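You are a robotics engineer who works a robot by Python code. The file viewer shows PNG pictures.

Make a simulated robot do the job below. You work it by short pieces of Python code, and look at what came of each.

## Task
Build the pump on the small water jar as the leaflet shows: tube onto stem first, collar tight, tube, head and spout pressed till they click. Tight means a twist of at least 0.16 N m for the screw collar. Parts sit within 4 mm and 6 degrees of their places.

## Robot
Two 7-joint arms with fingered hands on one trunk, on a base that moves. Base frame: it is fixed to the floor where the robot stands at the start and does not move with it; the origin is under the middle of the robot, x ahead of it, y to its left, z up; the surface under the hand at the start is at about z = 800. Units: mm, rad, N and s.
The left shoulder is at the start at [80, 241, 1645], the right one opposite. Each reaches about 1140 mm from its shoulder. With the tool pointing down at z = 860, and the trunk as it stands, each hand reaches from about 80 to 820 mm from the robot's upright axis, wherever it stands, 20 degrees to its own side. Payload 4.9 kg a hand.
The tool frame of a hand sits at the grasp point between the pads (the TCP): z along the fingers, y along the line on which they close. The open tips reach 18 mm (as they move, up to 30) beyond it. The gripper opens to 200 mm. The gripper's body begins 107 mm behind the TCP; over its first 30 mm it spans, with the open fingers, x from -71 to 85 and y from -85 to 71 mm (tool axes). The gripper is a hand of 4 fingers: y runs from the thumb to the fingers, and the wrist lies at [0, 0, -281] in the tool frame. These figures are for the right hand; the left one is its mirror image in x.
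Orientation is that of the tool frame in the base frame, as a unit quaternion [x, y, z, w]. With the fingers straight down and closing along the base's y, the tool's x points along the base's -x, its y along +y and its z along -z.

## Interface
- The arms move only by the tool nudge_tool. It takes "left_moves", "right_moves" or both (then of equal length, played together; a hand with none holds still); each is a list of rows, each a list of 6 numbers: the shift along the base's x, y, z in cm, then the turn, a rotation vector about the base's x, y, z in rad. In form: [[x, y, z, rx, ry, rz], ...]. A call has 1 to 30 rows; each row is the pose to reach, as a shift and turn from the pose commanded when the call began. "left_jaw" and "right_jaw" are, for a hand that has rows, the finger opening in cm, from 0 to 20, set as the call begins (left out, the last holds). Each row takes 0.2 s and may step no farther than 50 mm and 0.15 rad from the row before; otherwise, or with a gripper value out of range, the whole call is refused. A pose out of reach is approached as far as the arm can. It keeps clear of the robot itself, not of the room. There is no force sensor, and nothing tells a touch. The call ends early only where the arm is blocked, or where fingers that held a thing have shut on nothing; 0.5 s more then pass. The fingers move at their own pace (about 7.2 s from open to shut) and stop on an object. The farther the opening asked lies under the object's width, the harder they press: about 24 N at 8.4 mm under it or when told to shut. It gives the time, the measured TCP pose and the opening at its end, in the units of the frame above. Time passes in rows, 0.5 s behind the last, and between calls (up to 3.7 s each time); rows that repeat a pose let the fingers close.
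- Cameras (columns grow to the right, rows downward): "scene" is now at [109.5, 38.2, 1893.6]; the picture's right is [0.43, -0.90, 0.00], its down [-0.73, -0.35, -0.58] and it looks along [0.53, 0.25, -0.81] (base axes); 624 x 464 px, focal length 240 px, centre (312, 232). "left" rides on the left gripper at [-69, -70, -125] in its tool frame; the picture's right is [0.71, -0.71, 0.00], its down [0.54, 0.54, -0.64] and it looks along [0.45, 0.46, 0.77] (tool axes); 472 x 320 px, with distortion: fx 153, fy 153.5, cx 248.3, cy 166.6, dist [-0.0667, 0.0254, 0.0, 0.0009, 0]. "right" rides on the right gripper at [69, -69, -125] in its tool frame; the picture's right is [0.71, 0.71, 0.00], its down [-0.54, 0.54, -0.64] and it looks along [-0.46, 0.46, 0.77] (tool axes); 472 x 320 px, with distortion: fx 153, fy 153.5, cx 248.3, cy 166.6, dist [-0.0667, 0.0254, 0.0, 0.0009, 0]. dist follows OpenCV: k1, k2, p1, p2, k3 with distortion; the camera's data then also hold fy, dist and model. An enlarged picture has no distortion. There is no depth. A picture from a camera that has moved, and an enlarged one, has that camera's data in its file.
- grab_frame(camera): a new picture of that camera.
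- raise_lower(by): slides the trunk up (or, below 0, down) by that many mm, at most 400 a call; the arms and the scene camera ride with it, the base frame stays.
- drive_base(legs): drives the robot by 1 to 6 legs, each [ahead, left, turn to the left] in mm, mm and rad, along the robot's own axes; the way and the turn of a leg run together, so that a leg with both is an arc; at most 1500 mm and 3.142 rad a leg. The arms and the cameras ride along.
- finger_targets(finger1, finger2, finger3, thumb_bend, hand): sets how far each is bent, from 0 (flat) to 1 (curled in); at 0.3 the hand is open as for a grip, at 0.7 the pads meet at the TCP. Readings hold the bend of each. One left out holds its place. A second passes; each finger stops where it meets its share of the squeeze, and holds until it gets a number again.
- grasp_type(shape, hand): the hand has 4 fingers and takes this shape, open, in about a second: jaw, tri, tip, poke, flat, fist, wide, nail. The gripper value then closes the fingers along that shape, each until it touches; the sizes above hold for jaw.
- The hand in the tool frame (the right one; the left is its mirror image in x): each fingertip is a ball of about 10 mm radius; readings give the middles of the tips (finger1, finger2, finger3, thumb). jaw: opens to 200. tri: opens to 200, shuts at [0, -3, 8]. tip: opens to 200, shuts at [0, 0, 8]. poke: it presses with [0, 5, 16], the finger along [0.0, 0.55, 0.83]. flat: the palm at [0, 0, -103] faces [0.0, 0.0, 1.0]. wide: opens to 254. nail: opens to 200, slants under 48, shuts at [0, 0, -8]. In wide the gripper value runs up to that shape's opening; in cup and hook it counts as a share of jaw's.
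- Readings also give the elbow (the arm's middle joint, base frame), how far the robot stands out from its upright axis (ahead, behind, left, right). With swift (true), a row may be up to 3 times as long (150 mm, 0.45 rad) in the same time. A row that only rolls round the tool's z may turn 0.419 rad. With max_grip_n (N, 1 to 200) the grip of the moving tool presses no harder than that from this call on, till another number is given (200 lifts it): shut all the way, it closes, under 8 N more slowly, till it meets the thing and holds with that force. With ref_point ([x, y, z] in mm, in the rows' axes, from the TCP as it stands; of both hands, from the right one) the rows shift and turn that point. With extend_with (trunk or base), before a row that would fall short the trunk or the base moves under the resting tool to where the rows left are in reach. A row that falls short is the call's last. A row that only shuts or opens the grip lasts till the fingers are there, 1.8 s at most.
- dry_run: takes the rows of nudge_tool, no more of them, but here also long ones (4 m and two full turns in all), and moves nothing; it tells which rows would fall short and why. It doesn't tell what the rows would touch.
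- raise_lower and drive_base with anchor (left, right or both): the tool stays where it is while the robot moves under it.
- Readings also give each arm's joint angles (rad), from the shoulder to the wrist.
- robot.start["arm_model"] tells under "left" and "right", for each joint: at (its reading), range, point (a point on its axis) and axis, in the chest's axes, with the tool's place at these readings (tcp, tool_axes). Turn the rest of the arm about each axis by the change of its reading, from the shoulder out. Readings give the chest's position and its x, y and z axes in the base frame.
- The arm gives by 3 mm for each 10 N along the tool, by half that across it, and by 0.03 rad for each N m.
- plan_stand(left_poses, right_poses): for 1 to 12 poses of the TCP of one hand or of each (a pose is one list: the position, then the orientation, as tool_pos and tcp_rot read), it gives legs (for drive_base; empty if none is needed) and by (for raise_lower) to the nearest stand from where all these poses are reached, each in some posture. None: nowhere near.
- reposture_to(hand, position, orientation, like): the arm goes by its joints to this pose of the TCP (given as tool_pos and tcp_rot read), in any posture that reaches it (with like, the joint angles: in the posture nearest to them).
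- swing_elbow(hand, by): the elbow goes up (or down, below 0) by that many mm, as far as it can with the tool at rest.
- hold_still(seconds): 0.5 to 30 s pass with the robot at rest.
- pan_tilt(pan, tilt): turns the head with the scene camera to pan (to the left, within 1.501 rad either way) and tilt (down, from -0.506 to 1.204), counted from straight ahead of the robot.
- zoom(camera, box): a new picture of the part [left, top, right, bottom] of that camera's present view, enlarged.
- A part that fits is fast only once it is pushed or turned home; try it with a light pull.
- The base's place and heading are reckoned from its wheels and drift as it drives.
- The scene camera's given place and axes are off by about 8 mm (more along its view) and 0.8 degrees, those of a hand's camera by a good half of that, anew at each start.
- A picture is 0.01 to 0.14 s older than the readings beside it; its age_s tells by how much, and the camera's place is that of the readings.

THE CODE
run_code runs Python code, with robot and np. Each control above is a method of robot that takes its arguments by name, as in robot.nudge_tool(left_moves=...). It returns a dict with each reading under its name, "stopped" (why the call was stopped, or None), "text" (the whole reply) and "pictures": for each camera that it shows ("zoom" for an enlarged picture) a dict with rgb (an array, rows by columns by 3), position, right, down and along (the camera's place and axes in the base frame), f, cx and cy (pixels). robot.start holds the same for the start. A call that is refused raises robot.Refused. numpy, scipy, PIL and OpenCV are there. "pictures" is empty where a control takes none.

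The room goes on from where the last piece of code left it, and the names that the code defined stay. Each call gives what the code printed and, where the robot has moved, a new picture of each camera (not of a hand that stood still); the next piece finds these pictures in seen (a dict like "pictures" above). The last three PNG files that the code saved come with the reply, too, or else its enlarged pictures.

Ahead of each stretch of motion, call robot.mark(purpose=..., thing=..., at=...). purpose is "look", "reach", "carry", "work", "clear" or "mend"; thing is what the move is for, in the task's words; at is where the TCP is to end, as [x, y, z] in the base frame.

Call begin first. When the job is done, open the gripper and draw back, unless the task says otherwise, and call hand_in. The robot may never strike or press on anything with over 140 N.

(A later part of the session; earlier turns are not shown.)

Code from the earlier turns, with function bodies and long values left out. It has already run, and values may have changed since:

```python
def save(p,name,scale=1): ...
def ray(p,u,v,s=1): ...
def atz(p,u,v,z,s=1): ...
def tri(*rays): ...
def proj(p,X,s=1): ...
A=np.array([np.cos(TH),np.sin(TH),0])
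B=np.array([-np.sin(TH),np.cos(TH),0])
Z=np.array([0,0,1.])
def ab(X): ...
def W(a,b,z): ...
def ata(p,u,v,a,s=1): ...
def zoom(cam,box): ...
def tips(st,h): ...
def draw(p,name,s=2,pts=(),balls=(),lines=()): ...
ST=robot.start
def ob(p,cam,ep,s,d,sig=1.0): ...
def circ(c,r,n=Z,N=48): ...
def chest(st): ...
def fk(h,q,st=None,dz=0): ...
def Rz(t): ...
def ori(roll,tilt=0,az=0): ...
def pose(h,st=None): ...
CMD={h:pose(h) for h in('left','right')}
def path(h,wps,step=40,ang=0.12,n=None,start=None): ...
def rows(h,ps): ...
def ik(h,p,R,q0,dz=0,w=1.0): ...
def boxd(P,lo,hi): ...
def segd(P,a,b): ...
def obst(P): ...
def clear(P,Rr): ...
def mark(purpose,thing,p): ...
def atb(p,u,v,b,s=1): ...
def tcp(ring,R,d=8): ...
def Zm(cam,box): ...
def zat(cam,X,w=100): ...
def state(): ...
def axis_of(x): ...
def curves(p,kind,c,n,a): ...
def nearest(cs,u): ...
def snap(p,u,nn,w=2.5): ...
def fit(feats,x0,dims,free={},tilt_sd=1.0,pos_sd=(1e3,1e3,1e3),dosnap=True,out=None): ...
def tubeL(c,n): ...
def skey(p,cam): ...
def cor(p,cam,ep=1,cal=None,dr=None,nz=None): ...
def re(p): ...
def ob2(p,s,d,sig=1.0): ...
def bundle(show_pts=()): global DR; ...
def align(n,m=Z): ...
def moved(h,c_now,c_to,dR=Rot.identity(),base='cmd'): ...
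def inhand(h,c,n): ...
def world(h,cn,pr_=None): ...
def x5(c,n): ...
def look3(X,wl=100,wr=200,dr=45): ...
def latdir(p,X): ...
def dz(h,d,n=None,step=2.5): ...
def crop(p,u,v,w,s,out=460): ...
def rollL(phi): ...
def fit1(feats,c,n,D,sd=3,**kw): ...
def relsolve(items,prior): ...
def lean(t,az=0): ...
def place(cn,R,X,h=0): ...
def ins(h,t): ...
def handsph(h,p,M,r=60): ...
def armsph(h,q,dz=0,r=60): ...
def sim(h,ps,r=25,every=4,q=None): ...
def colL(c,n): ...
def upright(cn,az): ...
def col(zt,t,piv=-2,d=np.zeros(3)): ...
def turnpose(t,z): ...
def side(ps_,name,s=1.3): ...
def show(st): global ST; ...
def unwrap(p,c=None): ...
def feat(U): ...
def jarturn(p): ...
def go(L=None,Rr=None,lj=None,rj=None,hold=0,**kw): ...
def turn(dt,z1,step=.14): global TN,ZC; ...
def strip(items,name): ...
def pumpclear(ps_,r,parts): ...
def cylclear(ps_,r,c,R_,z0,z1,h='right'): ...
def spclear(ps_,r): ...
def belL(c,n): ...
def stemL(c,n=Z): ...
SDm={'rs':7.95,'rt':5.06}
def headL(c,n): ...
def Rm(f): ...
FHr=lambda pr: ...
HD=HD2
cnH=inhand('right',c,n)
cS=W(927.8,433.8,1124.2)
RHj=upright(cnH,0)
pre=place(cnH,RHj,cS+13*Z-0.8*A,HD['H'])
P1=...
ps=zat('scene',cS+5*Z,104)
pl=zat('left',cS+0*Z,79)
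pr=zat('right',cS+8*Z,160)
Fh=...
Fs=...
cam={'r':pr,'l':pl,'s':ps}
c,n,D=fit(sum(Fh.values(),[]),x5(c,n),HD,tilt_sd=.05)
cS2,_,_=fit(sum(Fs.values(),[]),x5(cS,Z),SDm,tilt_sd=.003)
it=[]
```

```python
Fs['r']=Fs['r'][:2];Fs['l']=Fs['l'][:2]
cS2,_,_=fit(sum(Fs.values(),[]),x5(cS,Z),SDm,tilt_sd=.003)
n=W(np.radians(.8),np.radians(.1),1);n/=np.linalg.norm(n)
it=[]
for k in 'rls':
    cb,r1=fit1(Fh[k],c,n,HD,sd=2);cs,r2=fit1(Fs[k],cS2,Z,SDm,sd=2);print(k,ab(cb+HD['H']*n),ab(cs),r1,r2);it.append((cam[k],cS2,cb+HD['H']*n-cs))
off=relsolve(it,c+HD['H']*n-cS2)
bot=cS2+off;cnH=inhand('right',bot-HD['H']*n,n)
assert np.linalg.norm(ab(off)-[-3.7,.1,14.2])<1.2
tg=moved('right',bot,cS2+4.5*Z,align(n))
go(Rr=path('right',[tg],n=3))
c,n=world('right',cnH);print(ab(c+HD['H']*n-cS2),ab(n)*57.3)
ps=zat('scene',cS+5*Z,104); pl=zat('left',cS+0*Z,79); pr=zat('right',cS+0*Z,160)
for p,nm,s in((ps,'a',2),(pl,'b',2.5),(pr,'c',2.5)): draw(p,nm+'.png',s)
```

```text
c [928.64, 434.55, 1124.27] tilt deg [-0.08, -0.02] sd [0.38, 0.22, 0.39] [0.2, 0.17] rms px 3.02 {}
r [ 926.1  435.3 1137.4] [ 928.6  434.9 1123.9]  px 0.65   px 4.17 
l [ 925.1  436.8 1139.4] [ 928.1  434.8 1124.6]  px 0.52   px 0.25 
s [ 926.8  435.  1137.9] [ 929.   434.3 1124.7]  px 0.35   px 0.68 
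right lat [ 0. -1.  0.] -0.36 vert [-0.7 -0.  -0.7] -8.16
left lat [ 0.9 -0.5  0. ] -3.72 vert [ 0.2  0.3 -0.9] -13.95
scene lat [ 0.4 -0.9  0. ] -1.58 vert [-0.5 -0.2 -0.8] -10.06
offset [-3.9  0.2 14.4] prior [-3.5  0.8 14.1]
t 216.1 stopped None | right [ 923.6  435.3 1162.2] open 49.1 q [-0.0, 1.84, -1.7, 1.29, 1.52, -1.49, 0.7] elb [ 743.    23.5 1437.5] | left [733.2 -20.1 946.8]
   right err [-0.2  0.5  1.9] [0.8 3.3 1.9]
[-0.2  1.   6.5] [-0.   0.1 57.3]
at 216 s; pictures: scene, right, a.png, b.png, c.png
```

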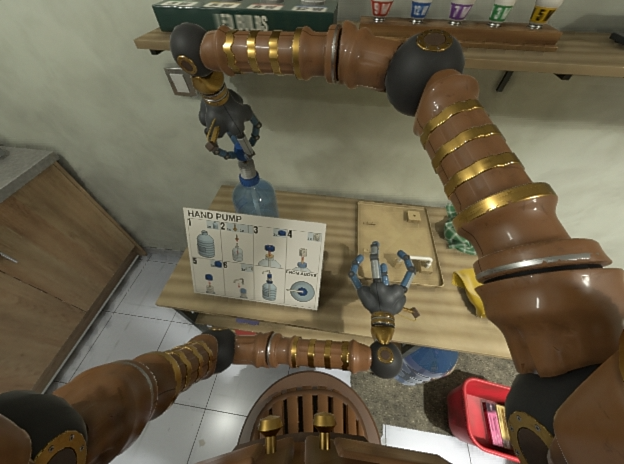

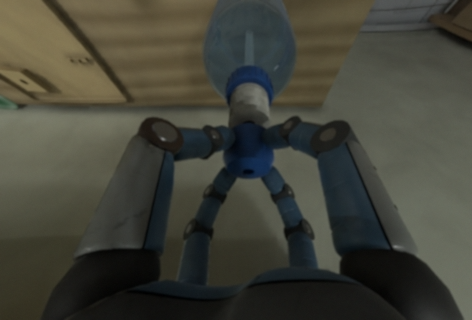

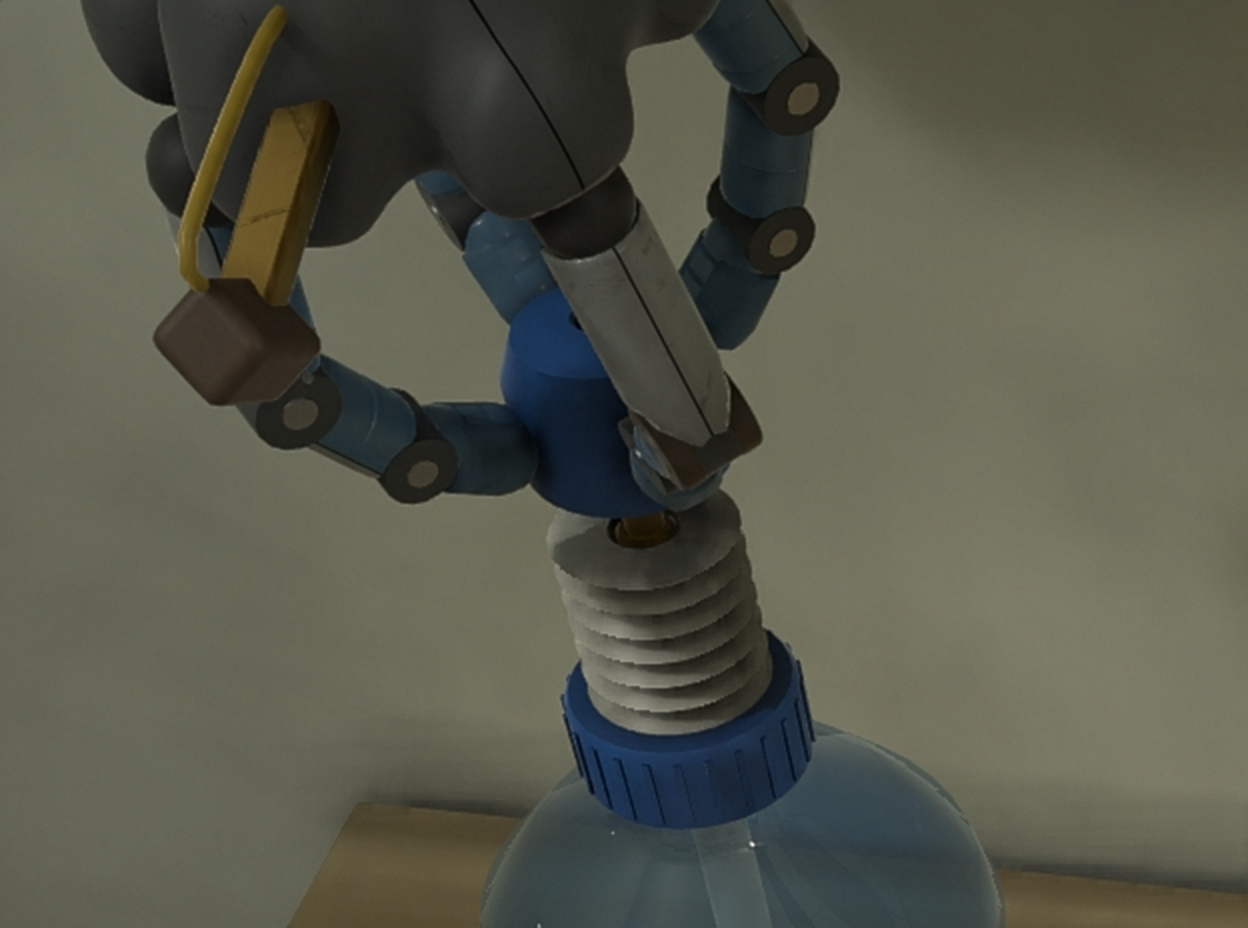

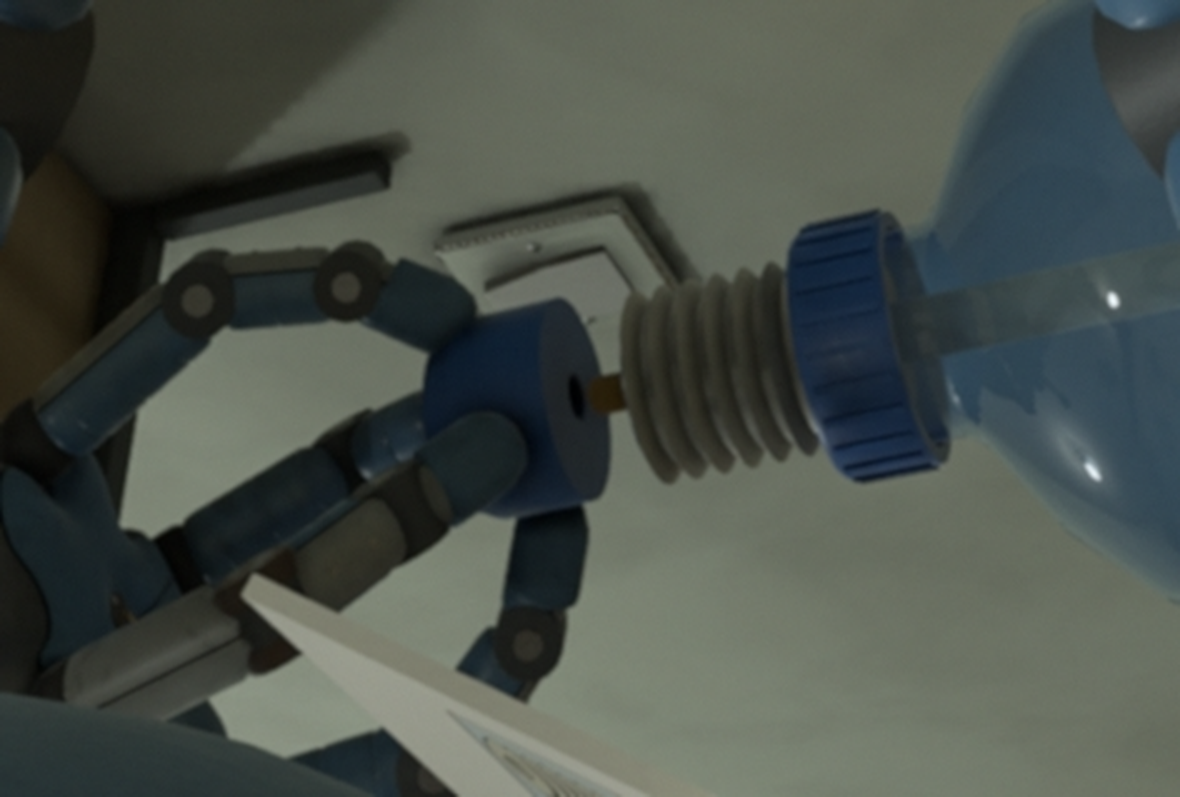

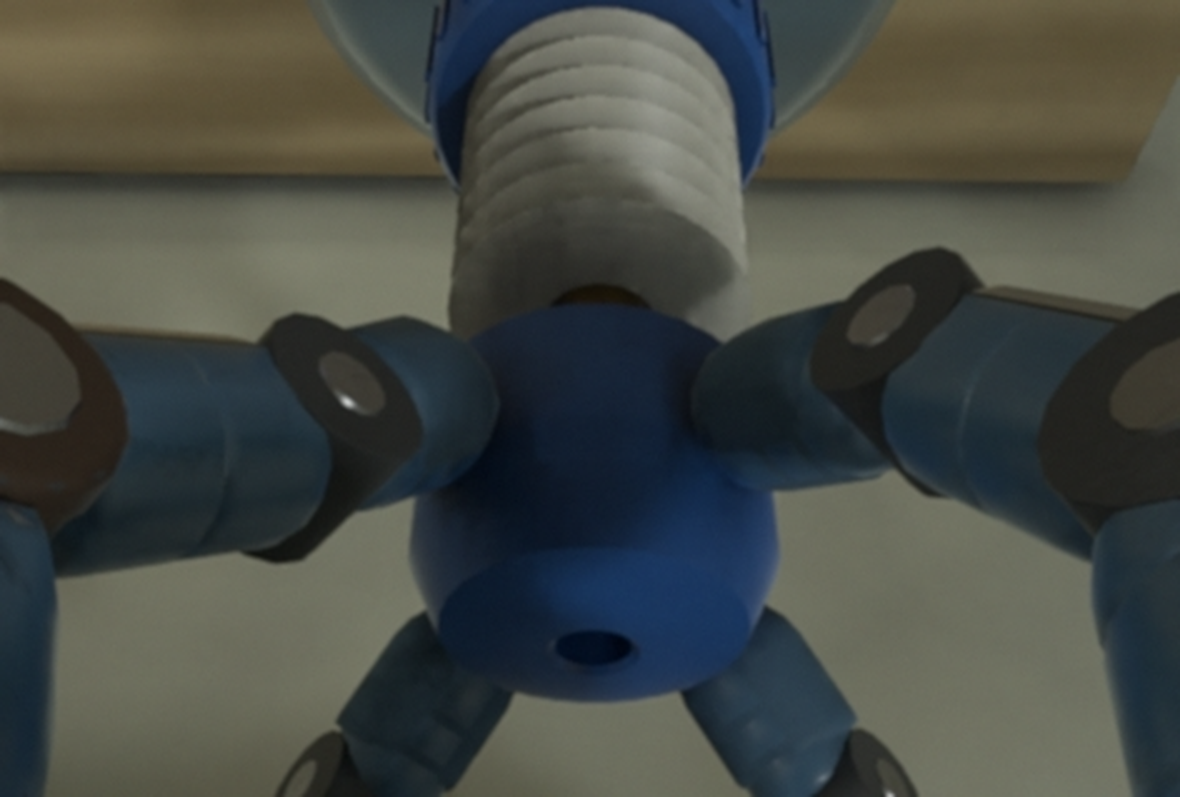

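```python
pA,RA=pose('right');b0=CMD['right'][0]-0.3*A;RHj=CMD['right'][1]
mark('work','head',pA-22*Z)
go(Rr=[(b0-d*Z,RHj) for d in (3,6,9,12,15)]);print(ab(pose('right')[0]-pA),ST['right_fingertips'])
ps=zat('scene',cS+5*Z,104); pl=zat('left',cS+0*Z,79); pr=zat('right',cS-10*Z,160)
for p,nm,s in((pl,'b',2.5),(pr,'c',2)): draw(p,nm+'.png',s)
```

```text
t 217.4 stopped None | right [ 922.9  435.  1147.3] open 48.9 q [-0.0, 1.82, -1.7, 1.3, 1.5, -1.48, 0.71] elb [ 745.5   27.5 1428.3] | left [733.3 -20.2 946.6]
   right err [-0.5  0.2  2. ] [0.8 3.3 1.9]
[ -0.7  -0.3 -14.9] [[31.4, -1.7, 7.0], [0.2, 31.9, 7.1], [-32.0, -0.8, 7.0], [-0.1, -33.5, 7.6]]
at 217 s; pictures: scene, right, b.png, c.png
```

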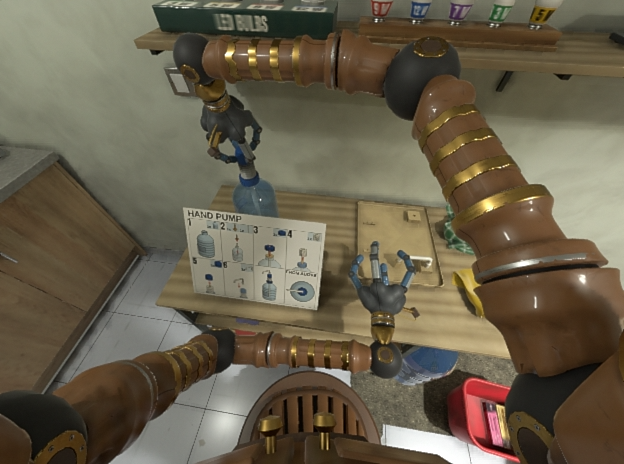

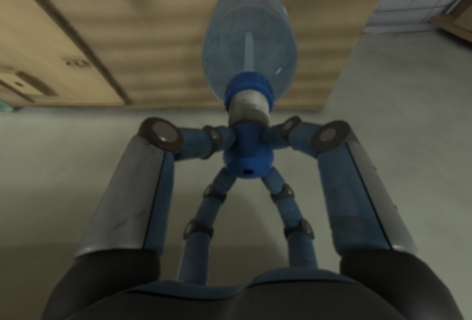

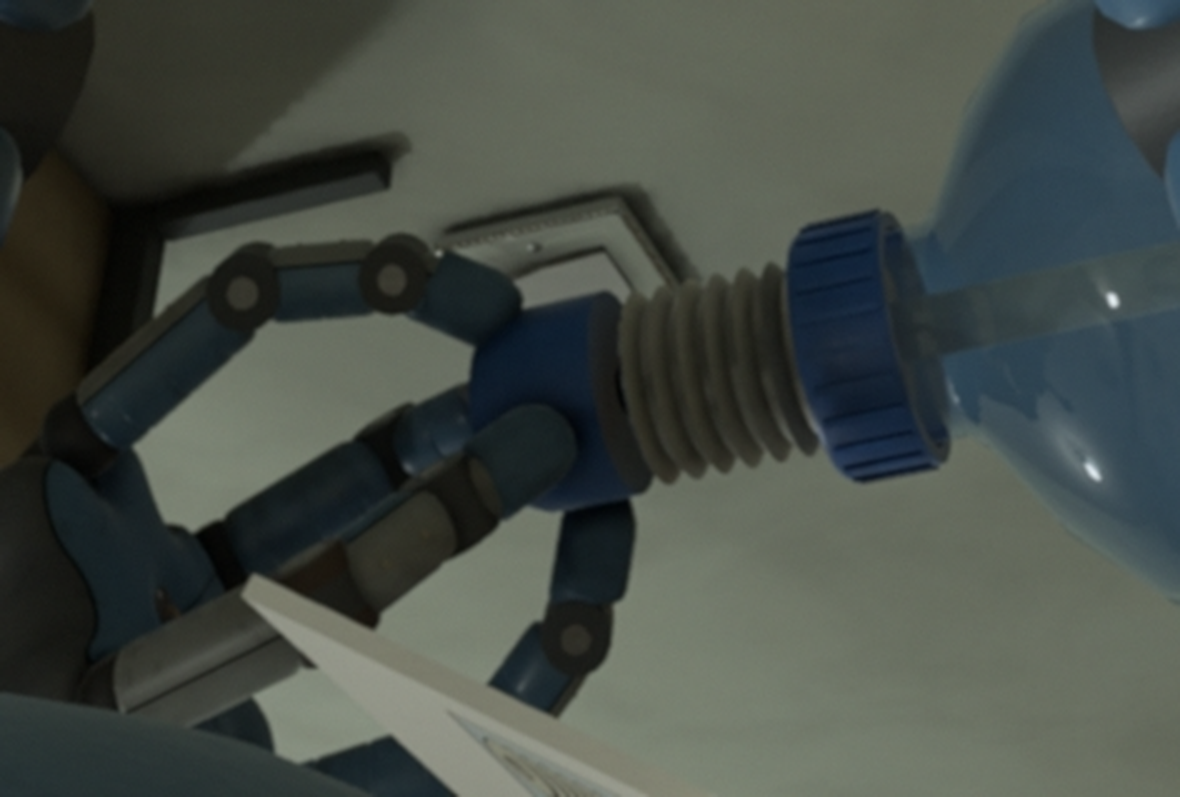

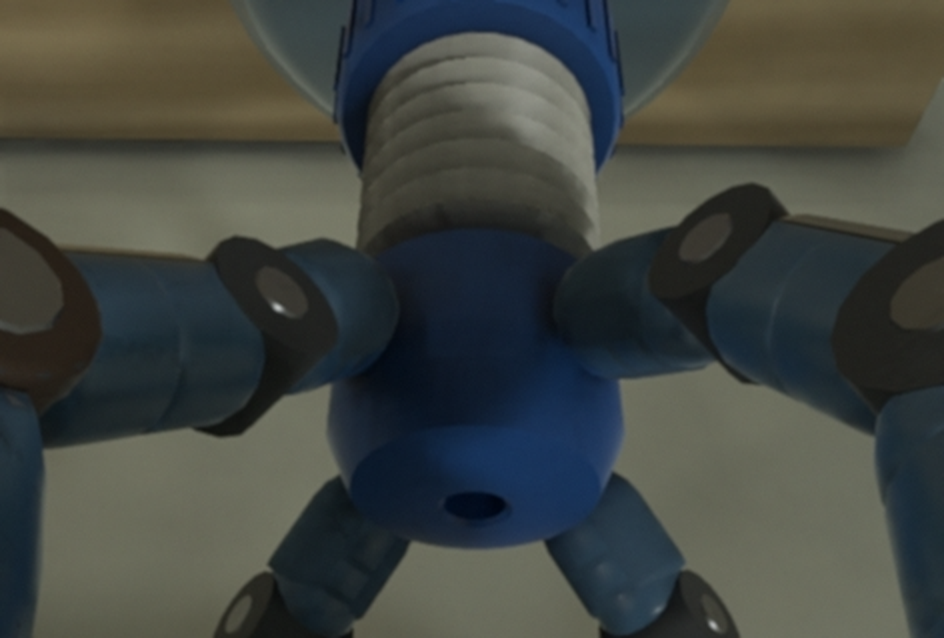

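```python
go(Rr=[(b0-d*Z+max(0,d-20)*.15*A,RHj) for d in (18,21,23.5,26,28)]);print(ab(pose('right')[0]-pA),ST['right_fingertips'])
pl=zat('left',cS+0*Z,79); pr=zat('right',cS-10*Z,160)
for p,nm,s in((pl,'b',2.5),(pr,'c',2)): draw(p,nm+'.png',s)
```

```text
t 218.4 stopped None | right [ 922.9  434.3 1140.6] open 49.1 q [-0.0, 1.8, -1.71, 1.3, 1.49, -1.47, 0.71] elb [ 750.    24.7 1421.2] | left [733.  -20.4 946.8]
   right err [-1.8 -0.5  8.3] [-0.1  1.6  1.7]
[ -0.7  -1.  -21.6] [[31.4, -1.7, 7.0], [-0.4, 32.3, 6.6], [-32.0, -0.8, 7.0], [-0.1, -33.5, 7.6]]
at 218 s; pictures: scene, right, b.png, c.png
```

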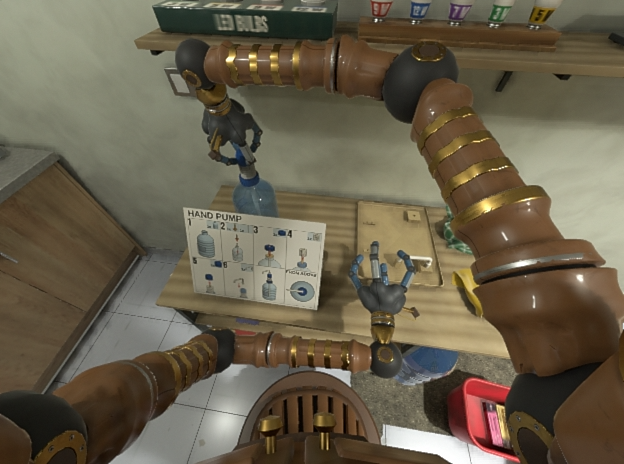

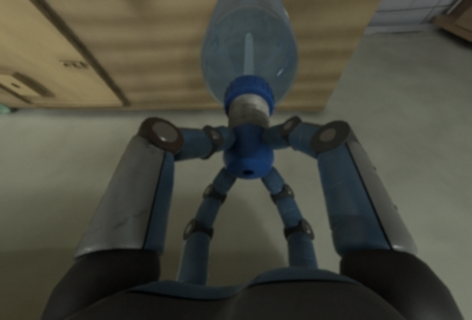

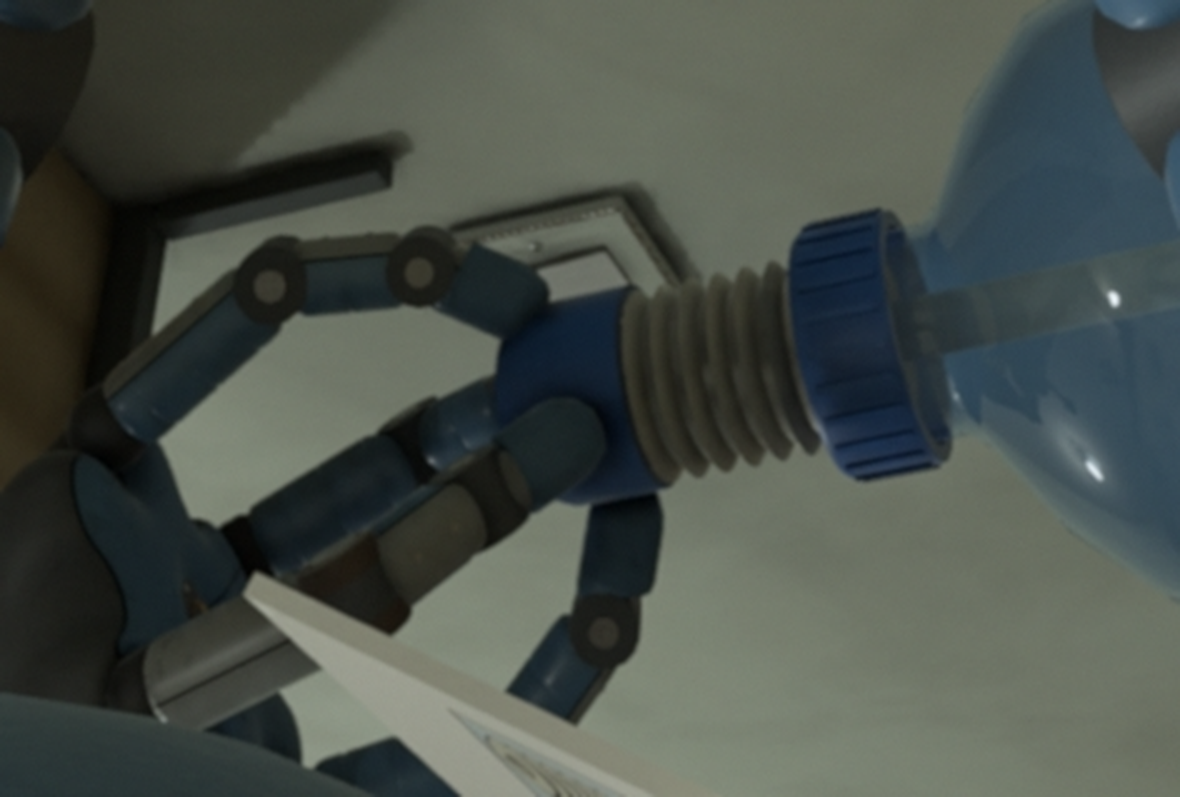

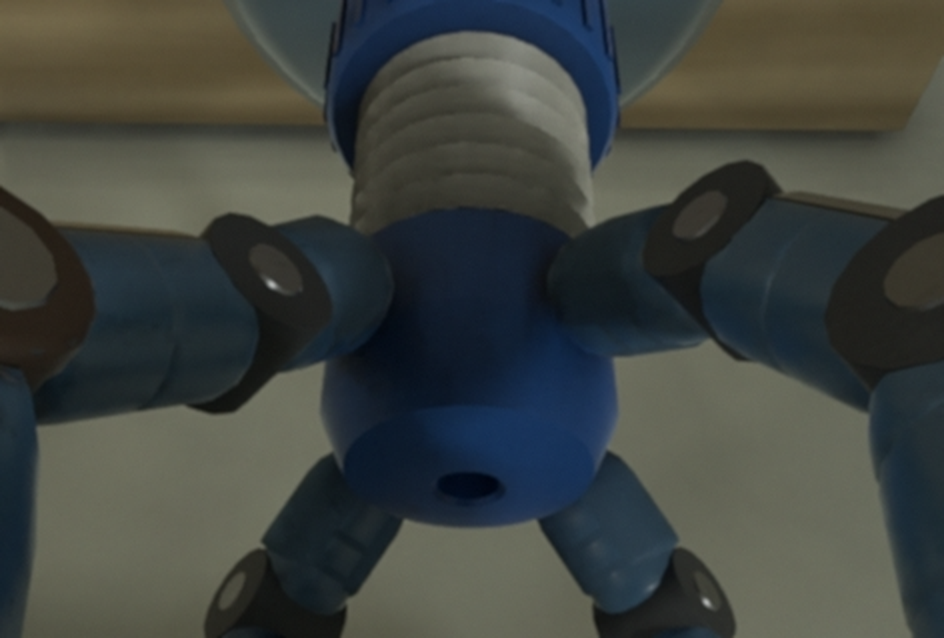

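```python
pl0=pl;pr0=pr
go(Rr=[(b0-d*Z+max(0,d-20)*.15*A,RHj) for d in (30,32,34)]);print(ab(pose('right')[0]-pA),ST['right_fingertips'])
pl1=zat('left',cS+0*Z,79)
go(Rr=[(b0-d*Z+max(0,d-20)*.15*A,RHj) for d in (30,26,22,19.5,17.5,16.5)]);print(ab(pose('right')[0]-pA),ST['right_fingertips'])
pl2=zat('left',cS+0*Z,79); pr=zat('right',cS-10*Z,160)
for p,nm,s in((pl1,'a',2.5),(pl2,'b',2.5),(pr,'c',2)): draw(p,nm+'.png',s)
```

```text
t 219.2 stopped None | right [ 923.9  435.6 1138.7] open 50.1 q [-0.01, 1.81, -1.73, 1.3, 1.5, -1.46, 0.71] elb [ 747.7   27.1 1424.7] | left [732.  -21.9 947. ]
   right err [-1.7  0.8 12.4] [ 0.4 -1.2  3.8]
[  0.3   0.4 -23.5] [[31.3, -0.1, 7.0], [0.1, 31.7, 6.4], [-32.0, -0.8, 7.0], [-0.1, -33.5, 7.6]]
t 220.6 stopped None | right [ 924.9  434.6 1144.5] open 49.3 q [-0.0, 1.82, -1.71, 1.31, 1.5, -1.47, 0.71] elb [ 745.1   25.6 1426. ] | left [733.  -21.5 947.1]
   right err [ 1.4 -0.2  0.7] [-0.1  6.3  2.3]
[  1.3  -0.7 -17.7] [[31.3, -0.1, 7.0], [0.6, 31.7, 7.4], [-32.0, -0.8, 7.0], [-0.1, -33.5, 7.6]]
at 221 s; pictures: scene, right, a.png, b.png, c.png
```

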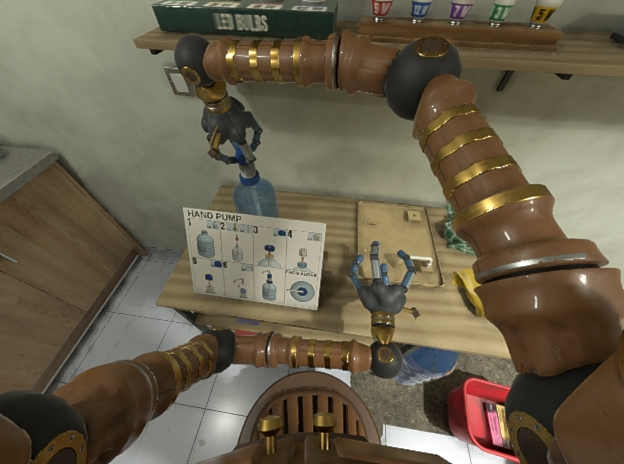

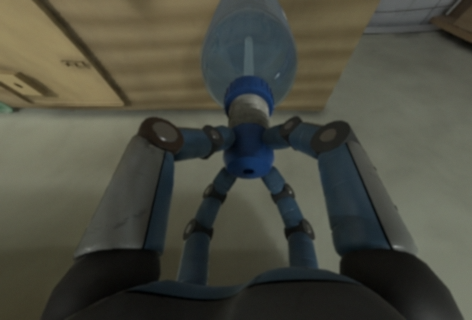

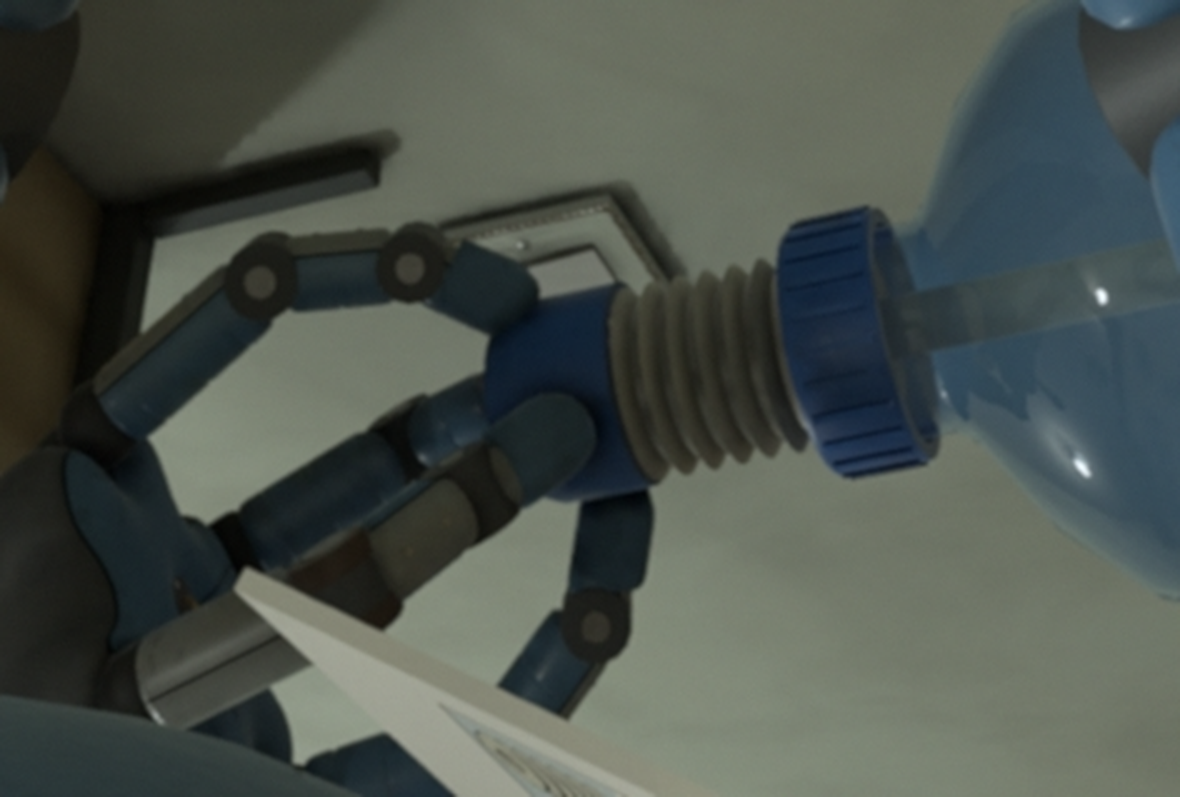

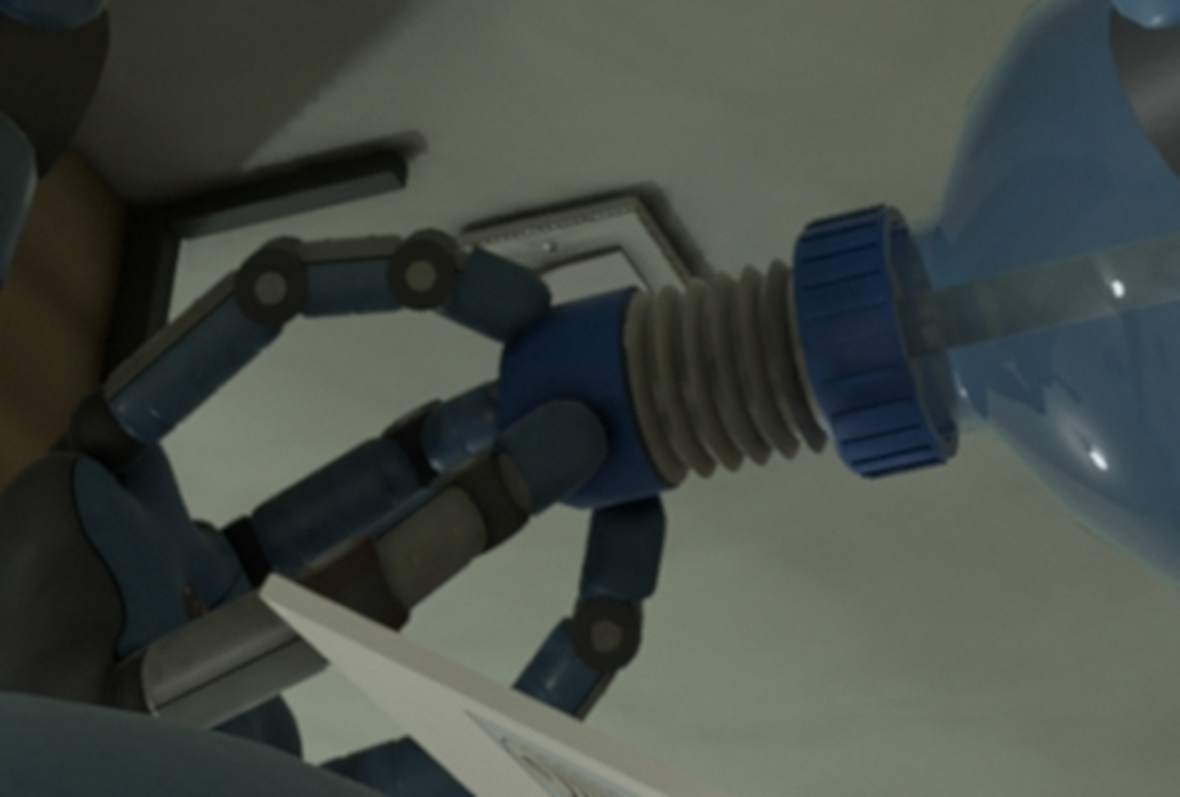

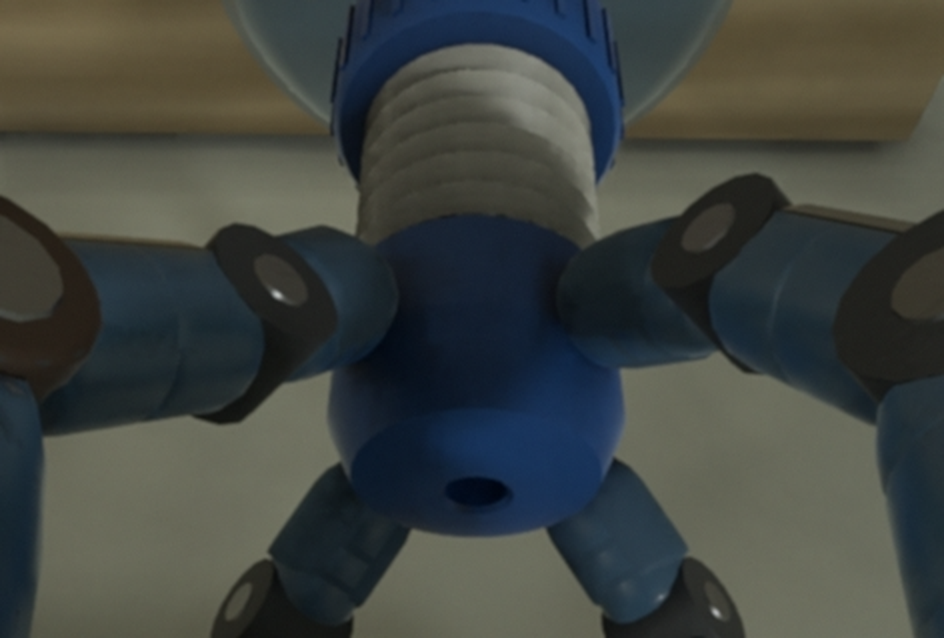

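```python
go(Rr=[(b0-d*Z-0.5*A,RHj) for d in (19,21.5,23.5)]);print(ab(pose('right')[0]-pA),ST['right_fingertips'])
Xs=W(803,-165,855)
sp_s=zat('scene',Xs,104);sp_l=zat('left',Xs,230);sp_r=zat('right',Xs,79)
draw(sp_s,'a.png',2);draw(sp_l,'b.png',2.5);draw(sp_r,'c.png',2.5)
```

```text
t 221.4 stopped None | right [ 924.3  434.4 1140.3] open 49.7 q [-0.0, 1.81, -1.71, 1.31, 1.49, -1.47, 0.71] elb [ 748.5   26.  1425.4] | left [732.8 -21.6 947.1]
   right err [ 1.4 -0.4  3.5] [1.1 3.4 0. ]
[  0.7  -0.9 -21.9] [[31.3, -0.1, 7.0], [0.3, 32.0, 7.3], [-32.0, -0.8, 7.0], [-0.1, -33.5, 7.6]]
at 222 s; pictures: scene, right, a.png, b.png, c.png
```

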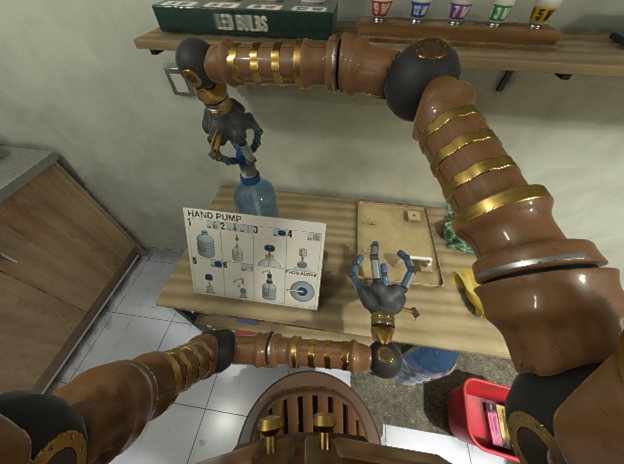

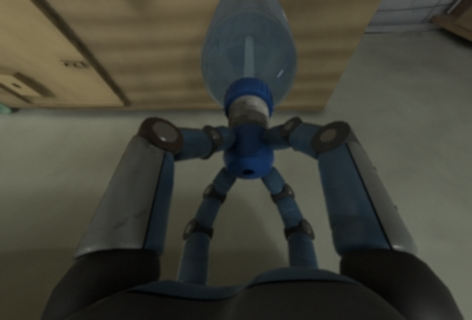

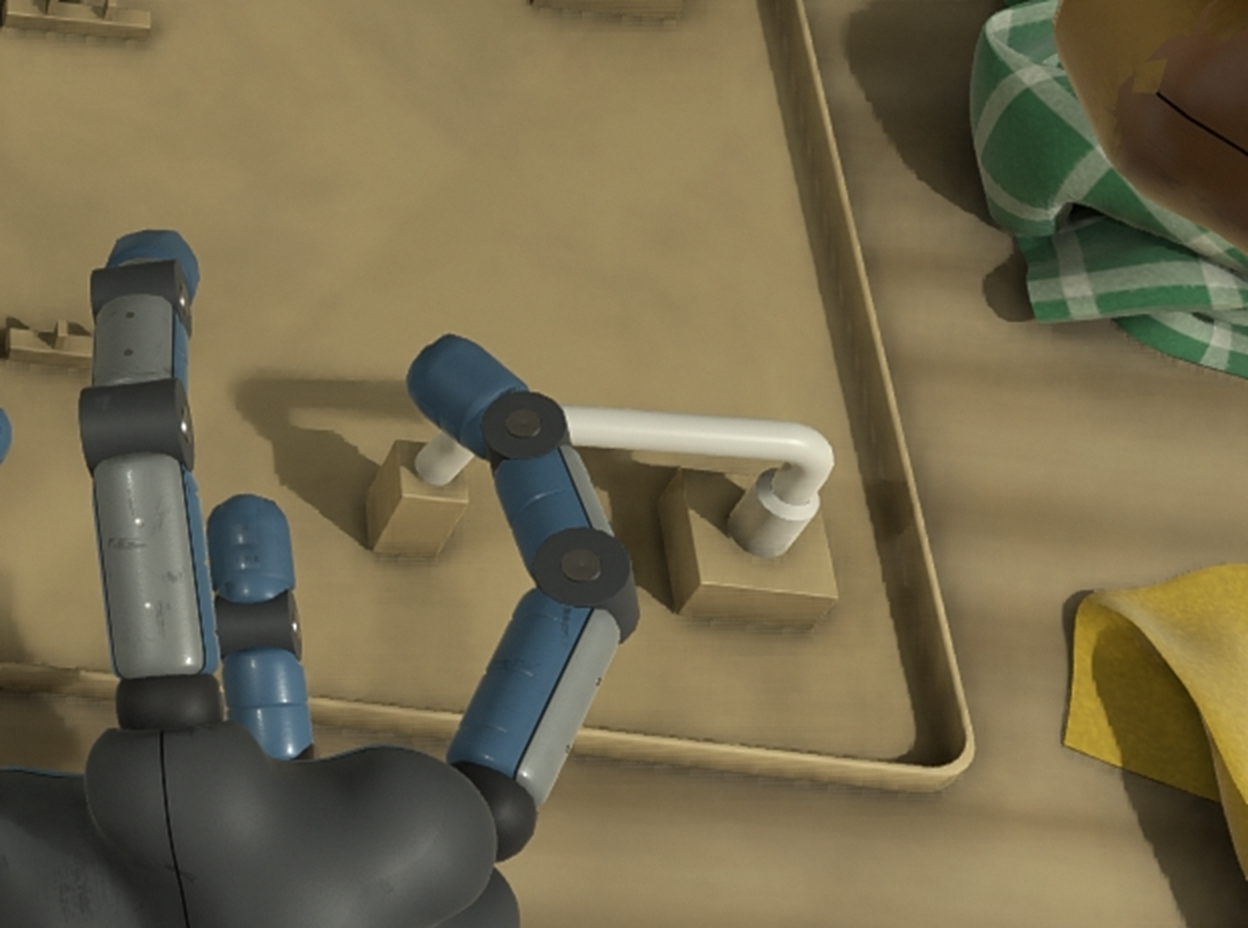

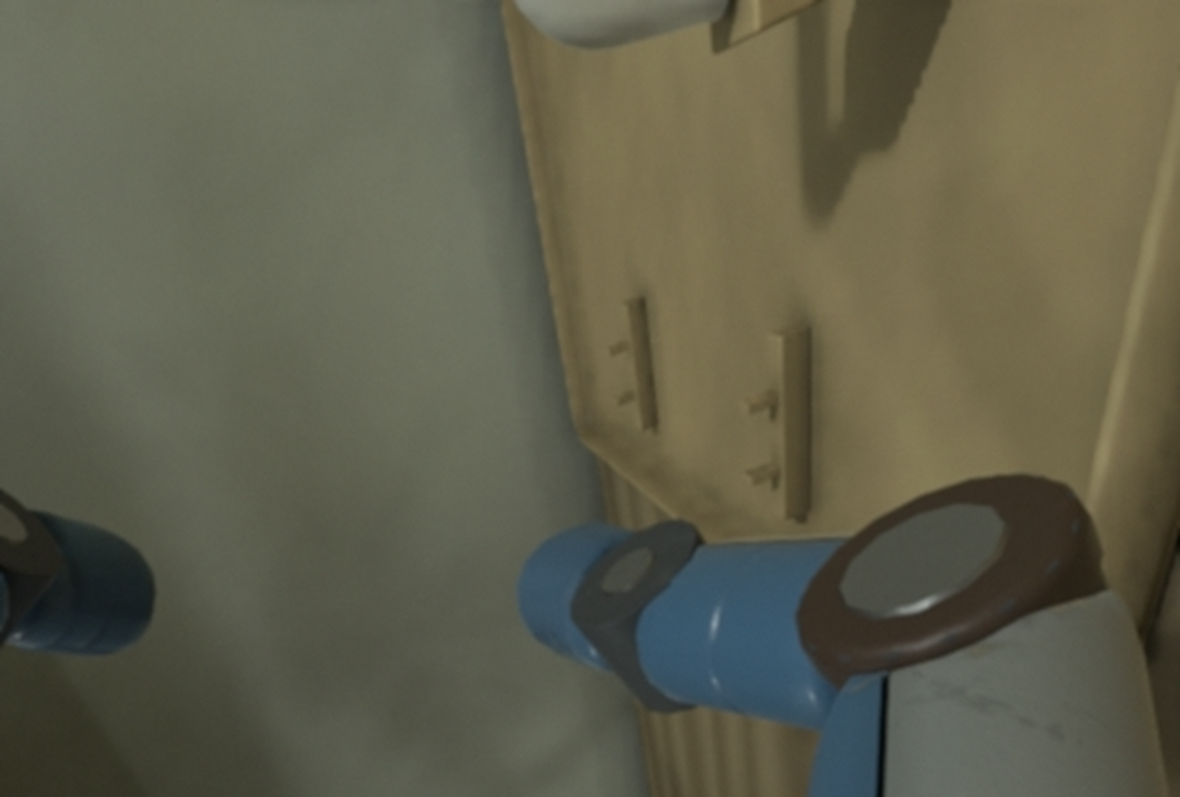

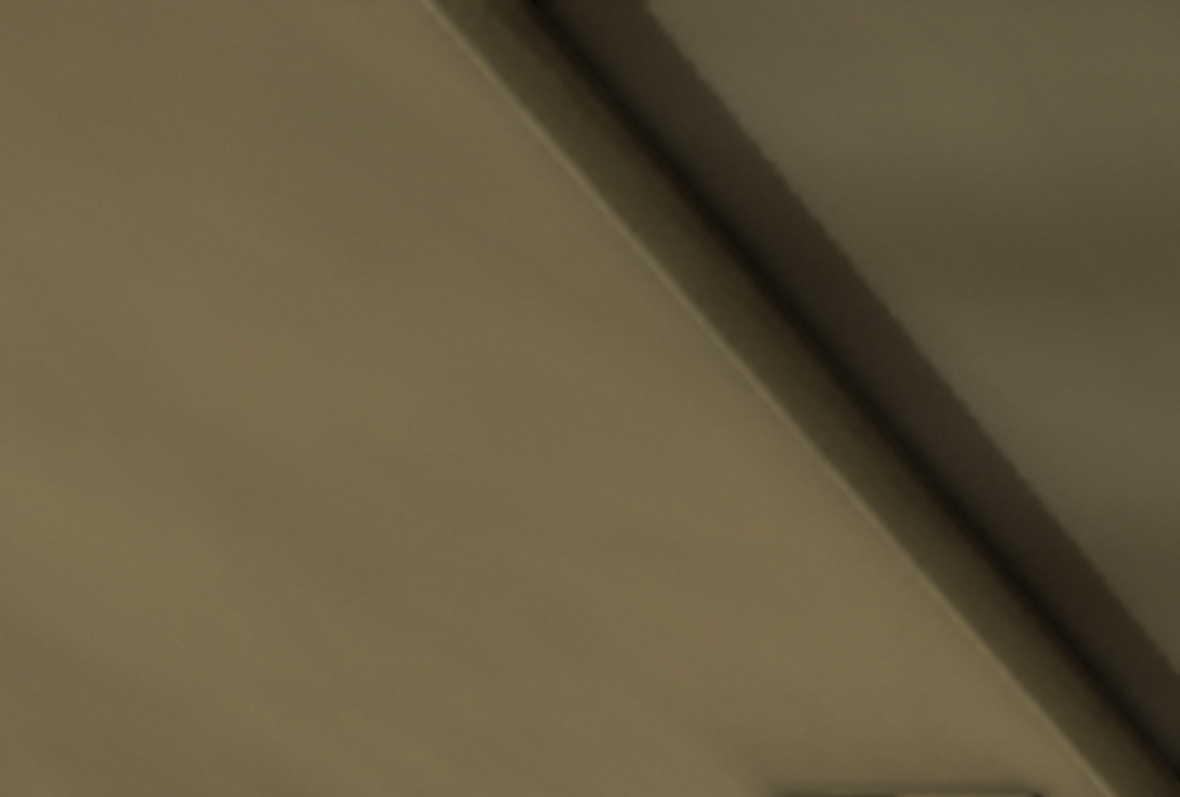

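```python
def ata(p,u,v,a,s=1):
    o,d=ray(p,u,v,s);return o+d*(a-o@A)/(d@A)
SPD={'Rh':9.7,'Hh':21.5,'Rp':6.5}
cP,_,SPD=fit([(sp_s,2,'c',[0,'Rh'],[(729,525),(745,550),(772,557)]),(sp_s,2,'s',['Rh',0,'Hh'],[(743,498),(800,532)]),(sp_s,2,'c',['Hh','Rh'],[(757,490),(790,520),(819,501),(768,471)])],x5(W(803.6,-213.8,823.5),Z),SPD,free={'Rh':1,'Hh':4},tilt_sd=.003,pos_sd=(9,9,.3))
a0=ab(cP)[0]
for u in [(700,415),(700,456),(600,408),(600,448),(790,422),(815,431),(832,457),(818,489),(785,464),(776,485),(433,465),(450,448)]: print(u,ab(ata(sp_s,*u,a0,2)))
print('block',[ab(atz(sp_s,*u,823.5,2)).tolist() for u in [(682,469),(699,585),(836,597)]],[ab(atz(sp_s,*u,803.7,2)).tolist() for u in [(677,614),(810,628)]])
print('post',[ab(atz(sp_s,*u,837,2)).tolist() for u in [(398,441),(401,497),(466,502),(433,468)]],[ab(atz(sp_s,*u,803.7,2)).tolist() for u in [(371,552),(436,557)]])
pl=zat('left',cS-80*Z,120);ps=zat('scene',cS-110*Z,104)
Ls=[[cS2+30*Z,cS2-320*Z],circ(cS2-66*Z,31),circ(cS2-160*Z,80),circ(cS2-250*Z,80)]
draw(pl,'a.png',2.5,lines=Ls);draw(ps,'b.png',2,lines=Ls)
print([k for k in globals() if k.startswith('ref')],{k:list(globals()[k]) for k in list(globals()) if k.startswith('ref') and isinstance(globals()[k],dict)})
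```

```text
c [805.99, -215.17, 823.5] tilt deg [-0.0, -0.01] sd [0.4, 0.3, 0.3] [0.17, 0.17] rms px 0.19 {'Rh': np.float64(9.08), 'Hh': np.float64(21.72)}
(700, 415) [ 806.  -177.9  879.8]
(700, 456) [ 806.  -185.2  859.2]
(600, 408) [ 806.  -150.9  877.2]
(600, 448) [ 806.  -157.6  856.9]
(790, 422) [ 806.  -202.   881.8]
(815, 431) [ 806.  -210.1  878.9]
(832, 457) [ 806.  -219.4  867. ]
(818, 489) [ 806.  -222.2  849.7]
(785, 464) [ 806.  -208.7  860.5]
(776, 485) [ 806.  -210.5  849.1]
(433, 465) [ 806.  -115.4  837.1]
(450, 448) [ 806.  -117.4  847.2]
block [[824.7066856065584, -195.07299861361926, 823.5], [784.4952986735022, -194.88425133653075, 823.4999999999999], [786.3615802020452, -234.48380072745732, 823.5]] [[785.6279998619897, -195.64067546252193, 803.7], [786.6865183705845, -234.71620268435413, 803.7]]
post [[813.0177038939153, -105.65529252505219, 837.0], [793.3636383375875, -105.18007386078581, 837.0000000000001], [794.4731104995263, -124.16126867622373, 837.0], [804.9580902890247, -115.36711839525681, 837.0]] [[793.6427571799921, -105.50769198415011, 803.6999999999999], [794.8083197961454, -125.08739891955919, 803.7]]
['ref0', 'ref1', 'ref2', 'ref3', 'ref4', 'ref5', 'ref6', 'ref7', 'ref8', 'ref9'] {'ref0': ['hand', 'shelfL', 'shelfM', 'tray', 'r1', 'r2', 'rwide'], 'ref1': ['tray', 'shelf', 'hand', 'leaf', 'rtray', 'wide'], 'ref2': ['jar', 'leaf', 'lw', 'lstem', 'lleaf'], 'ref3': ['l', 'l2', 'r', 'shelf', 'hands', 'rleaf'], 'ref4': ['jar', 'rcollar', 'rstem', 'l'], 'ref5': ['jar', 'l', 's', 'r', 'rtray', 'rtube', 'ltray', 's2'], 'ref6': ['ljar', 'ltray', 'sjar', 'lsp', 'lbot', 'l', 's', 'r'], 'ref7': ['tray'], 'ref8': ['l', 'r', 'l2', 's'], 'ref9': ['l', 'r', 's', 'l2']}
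at 222 s; pictures: a.png, b.png
```

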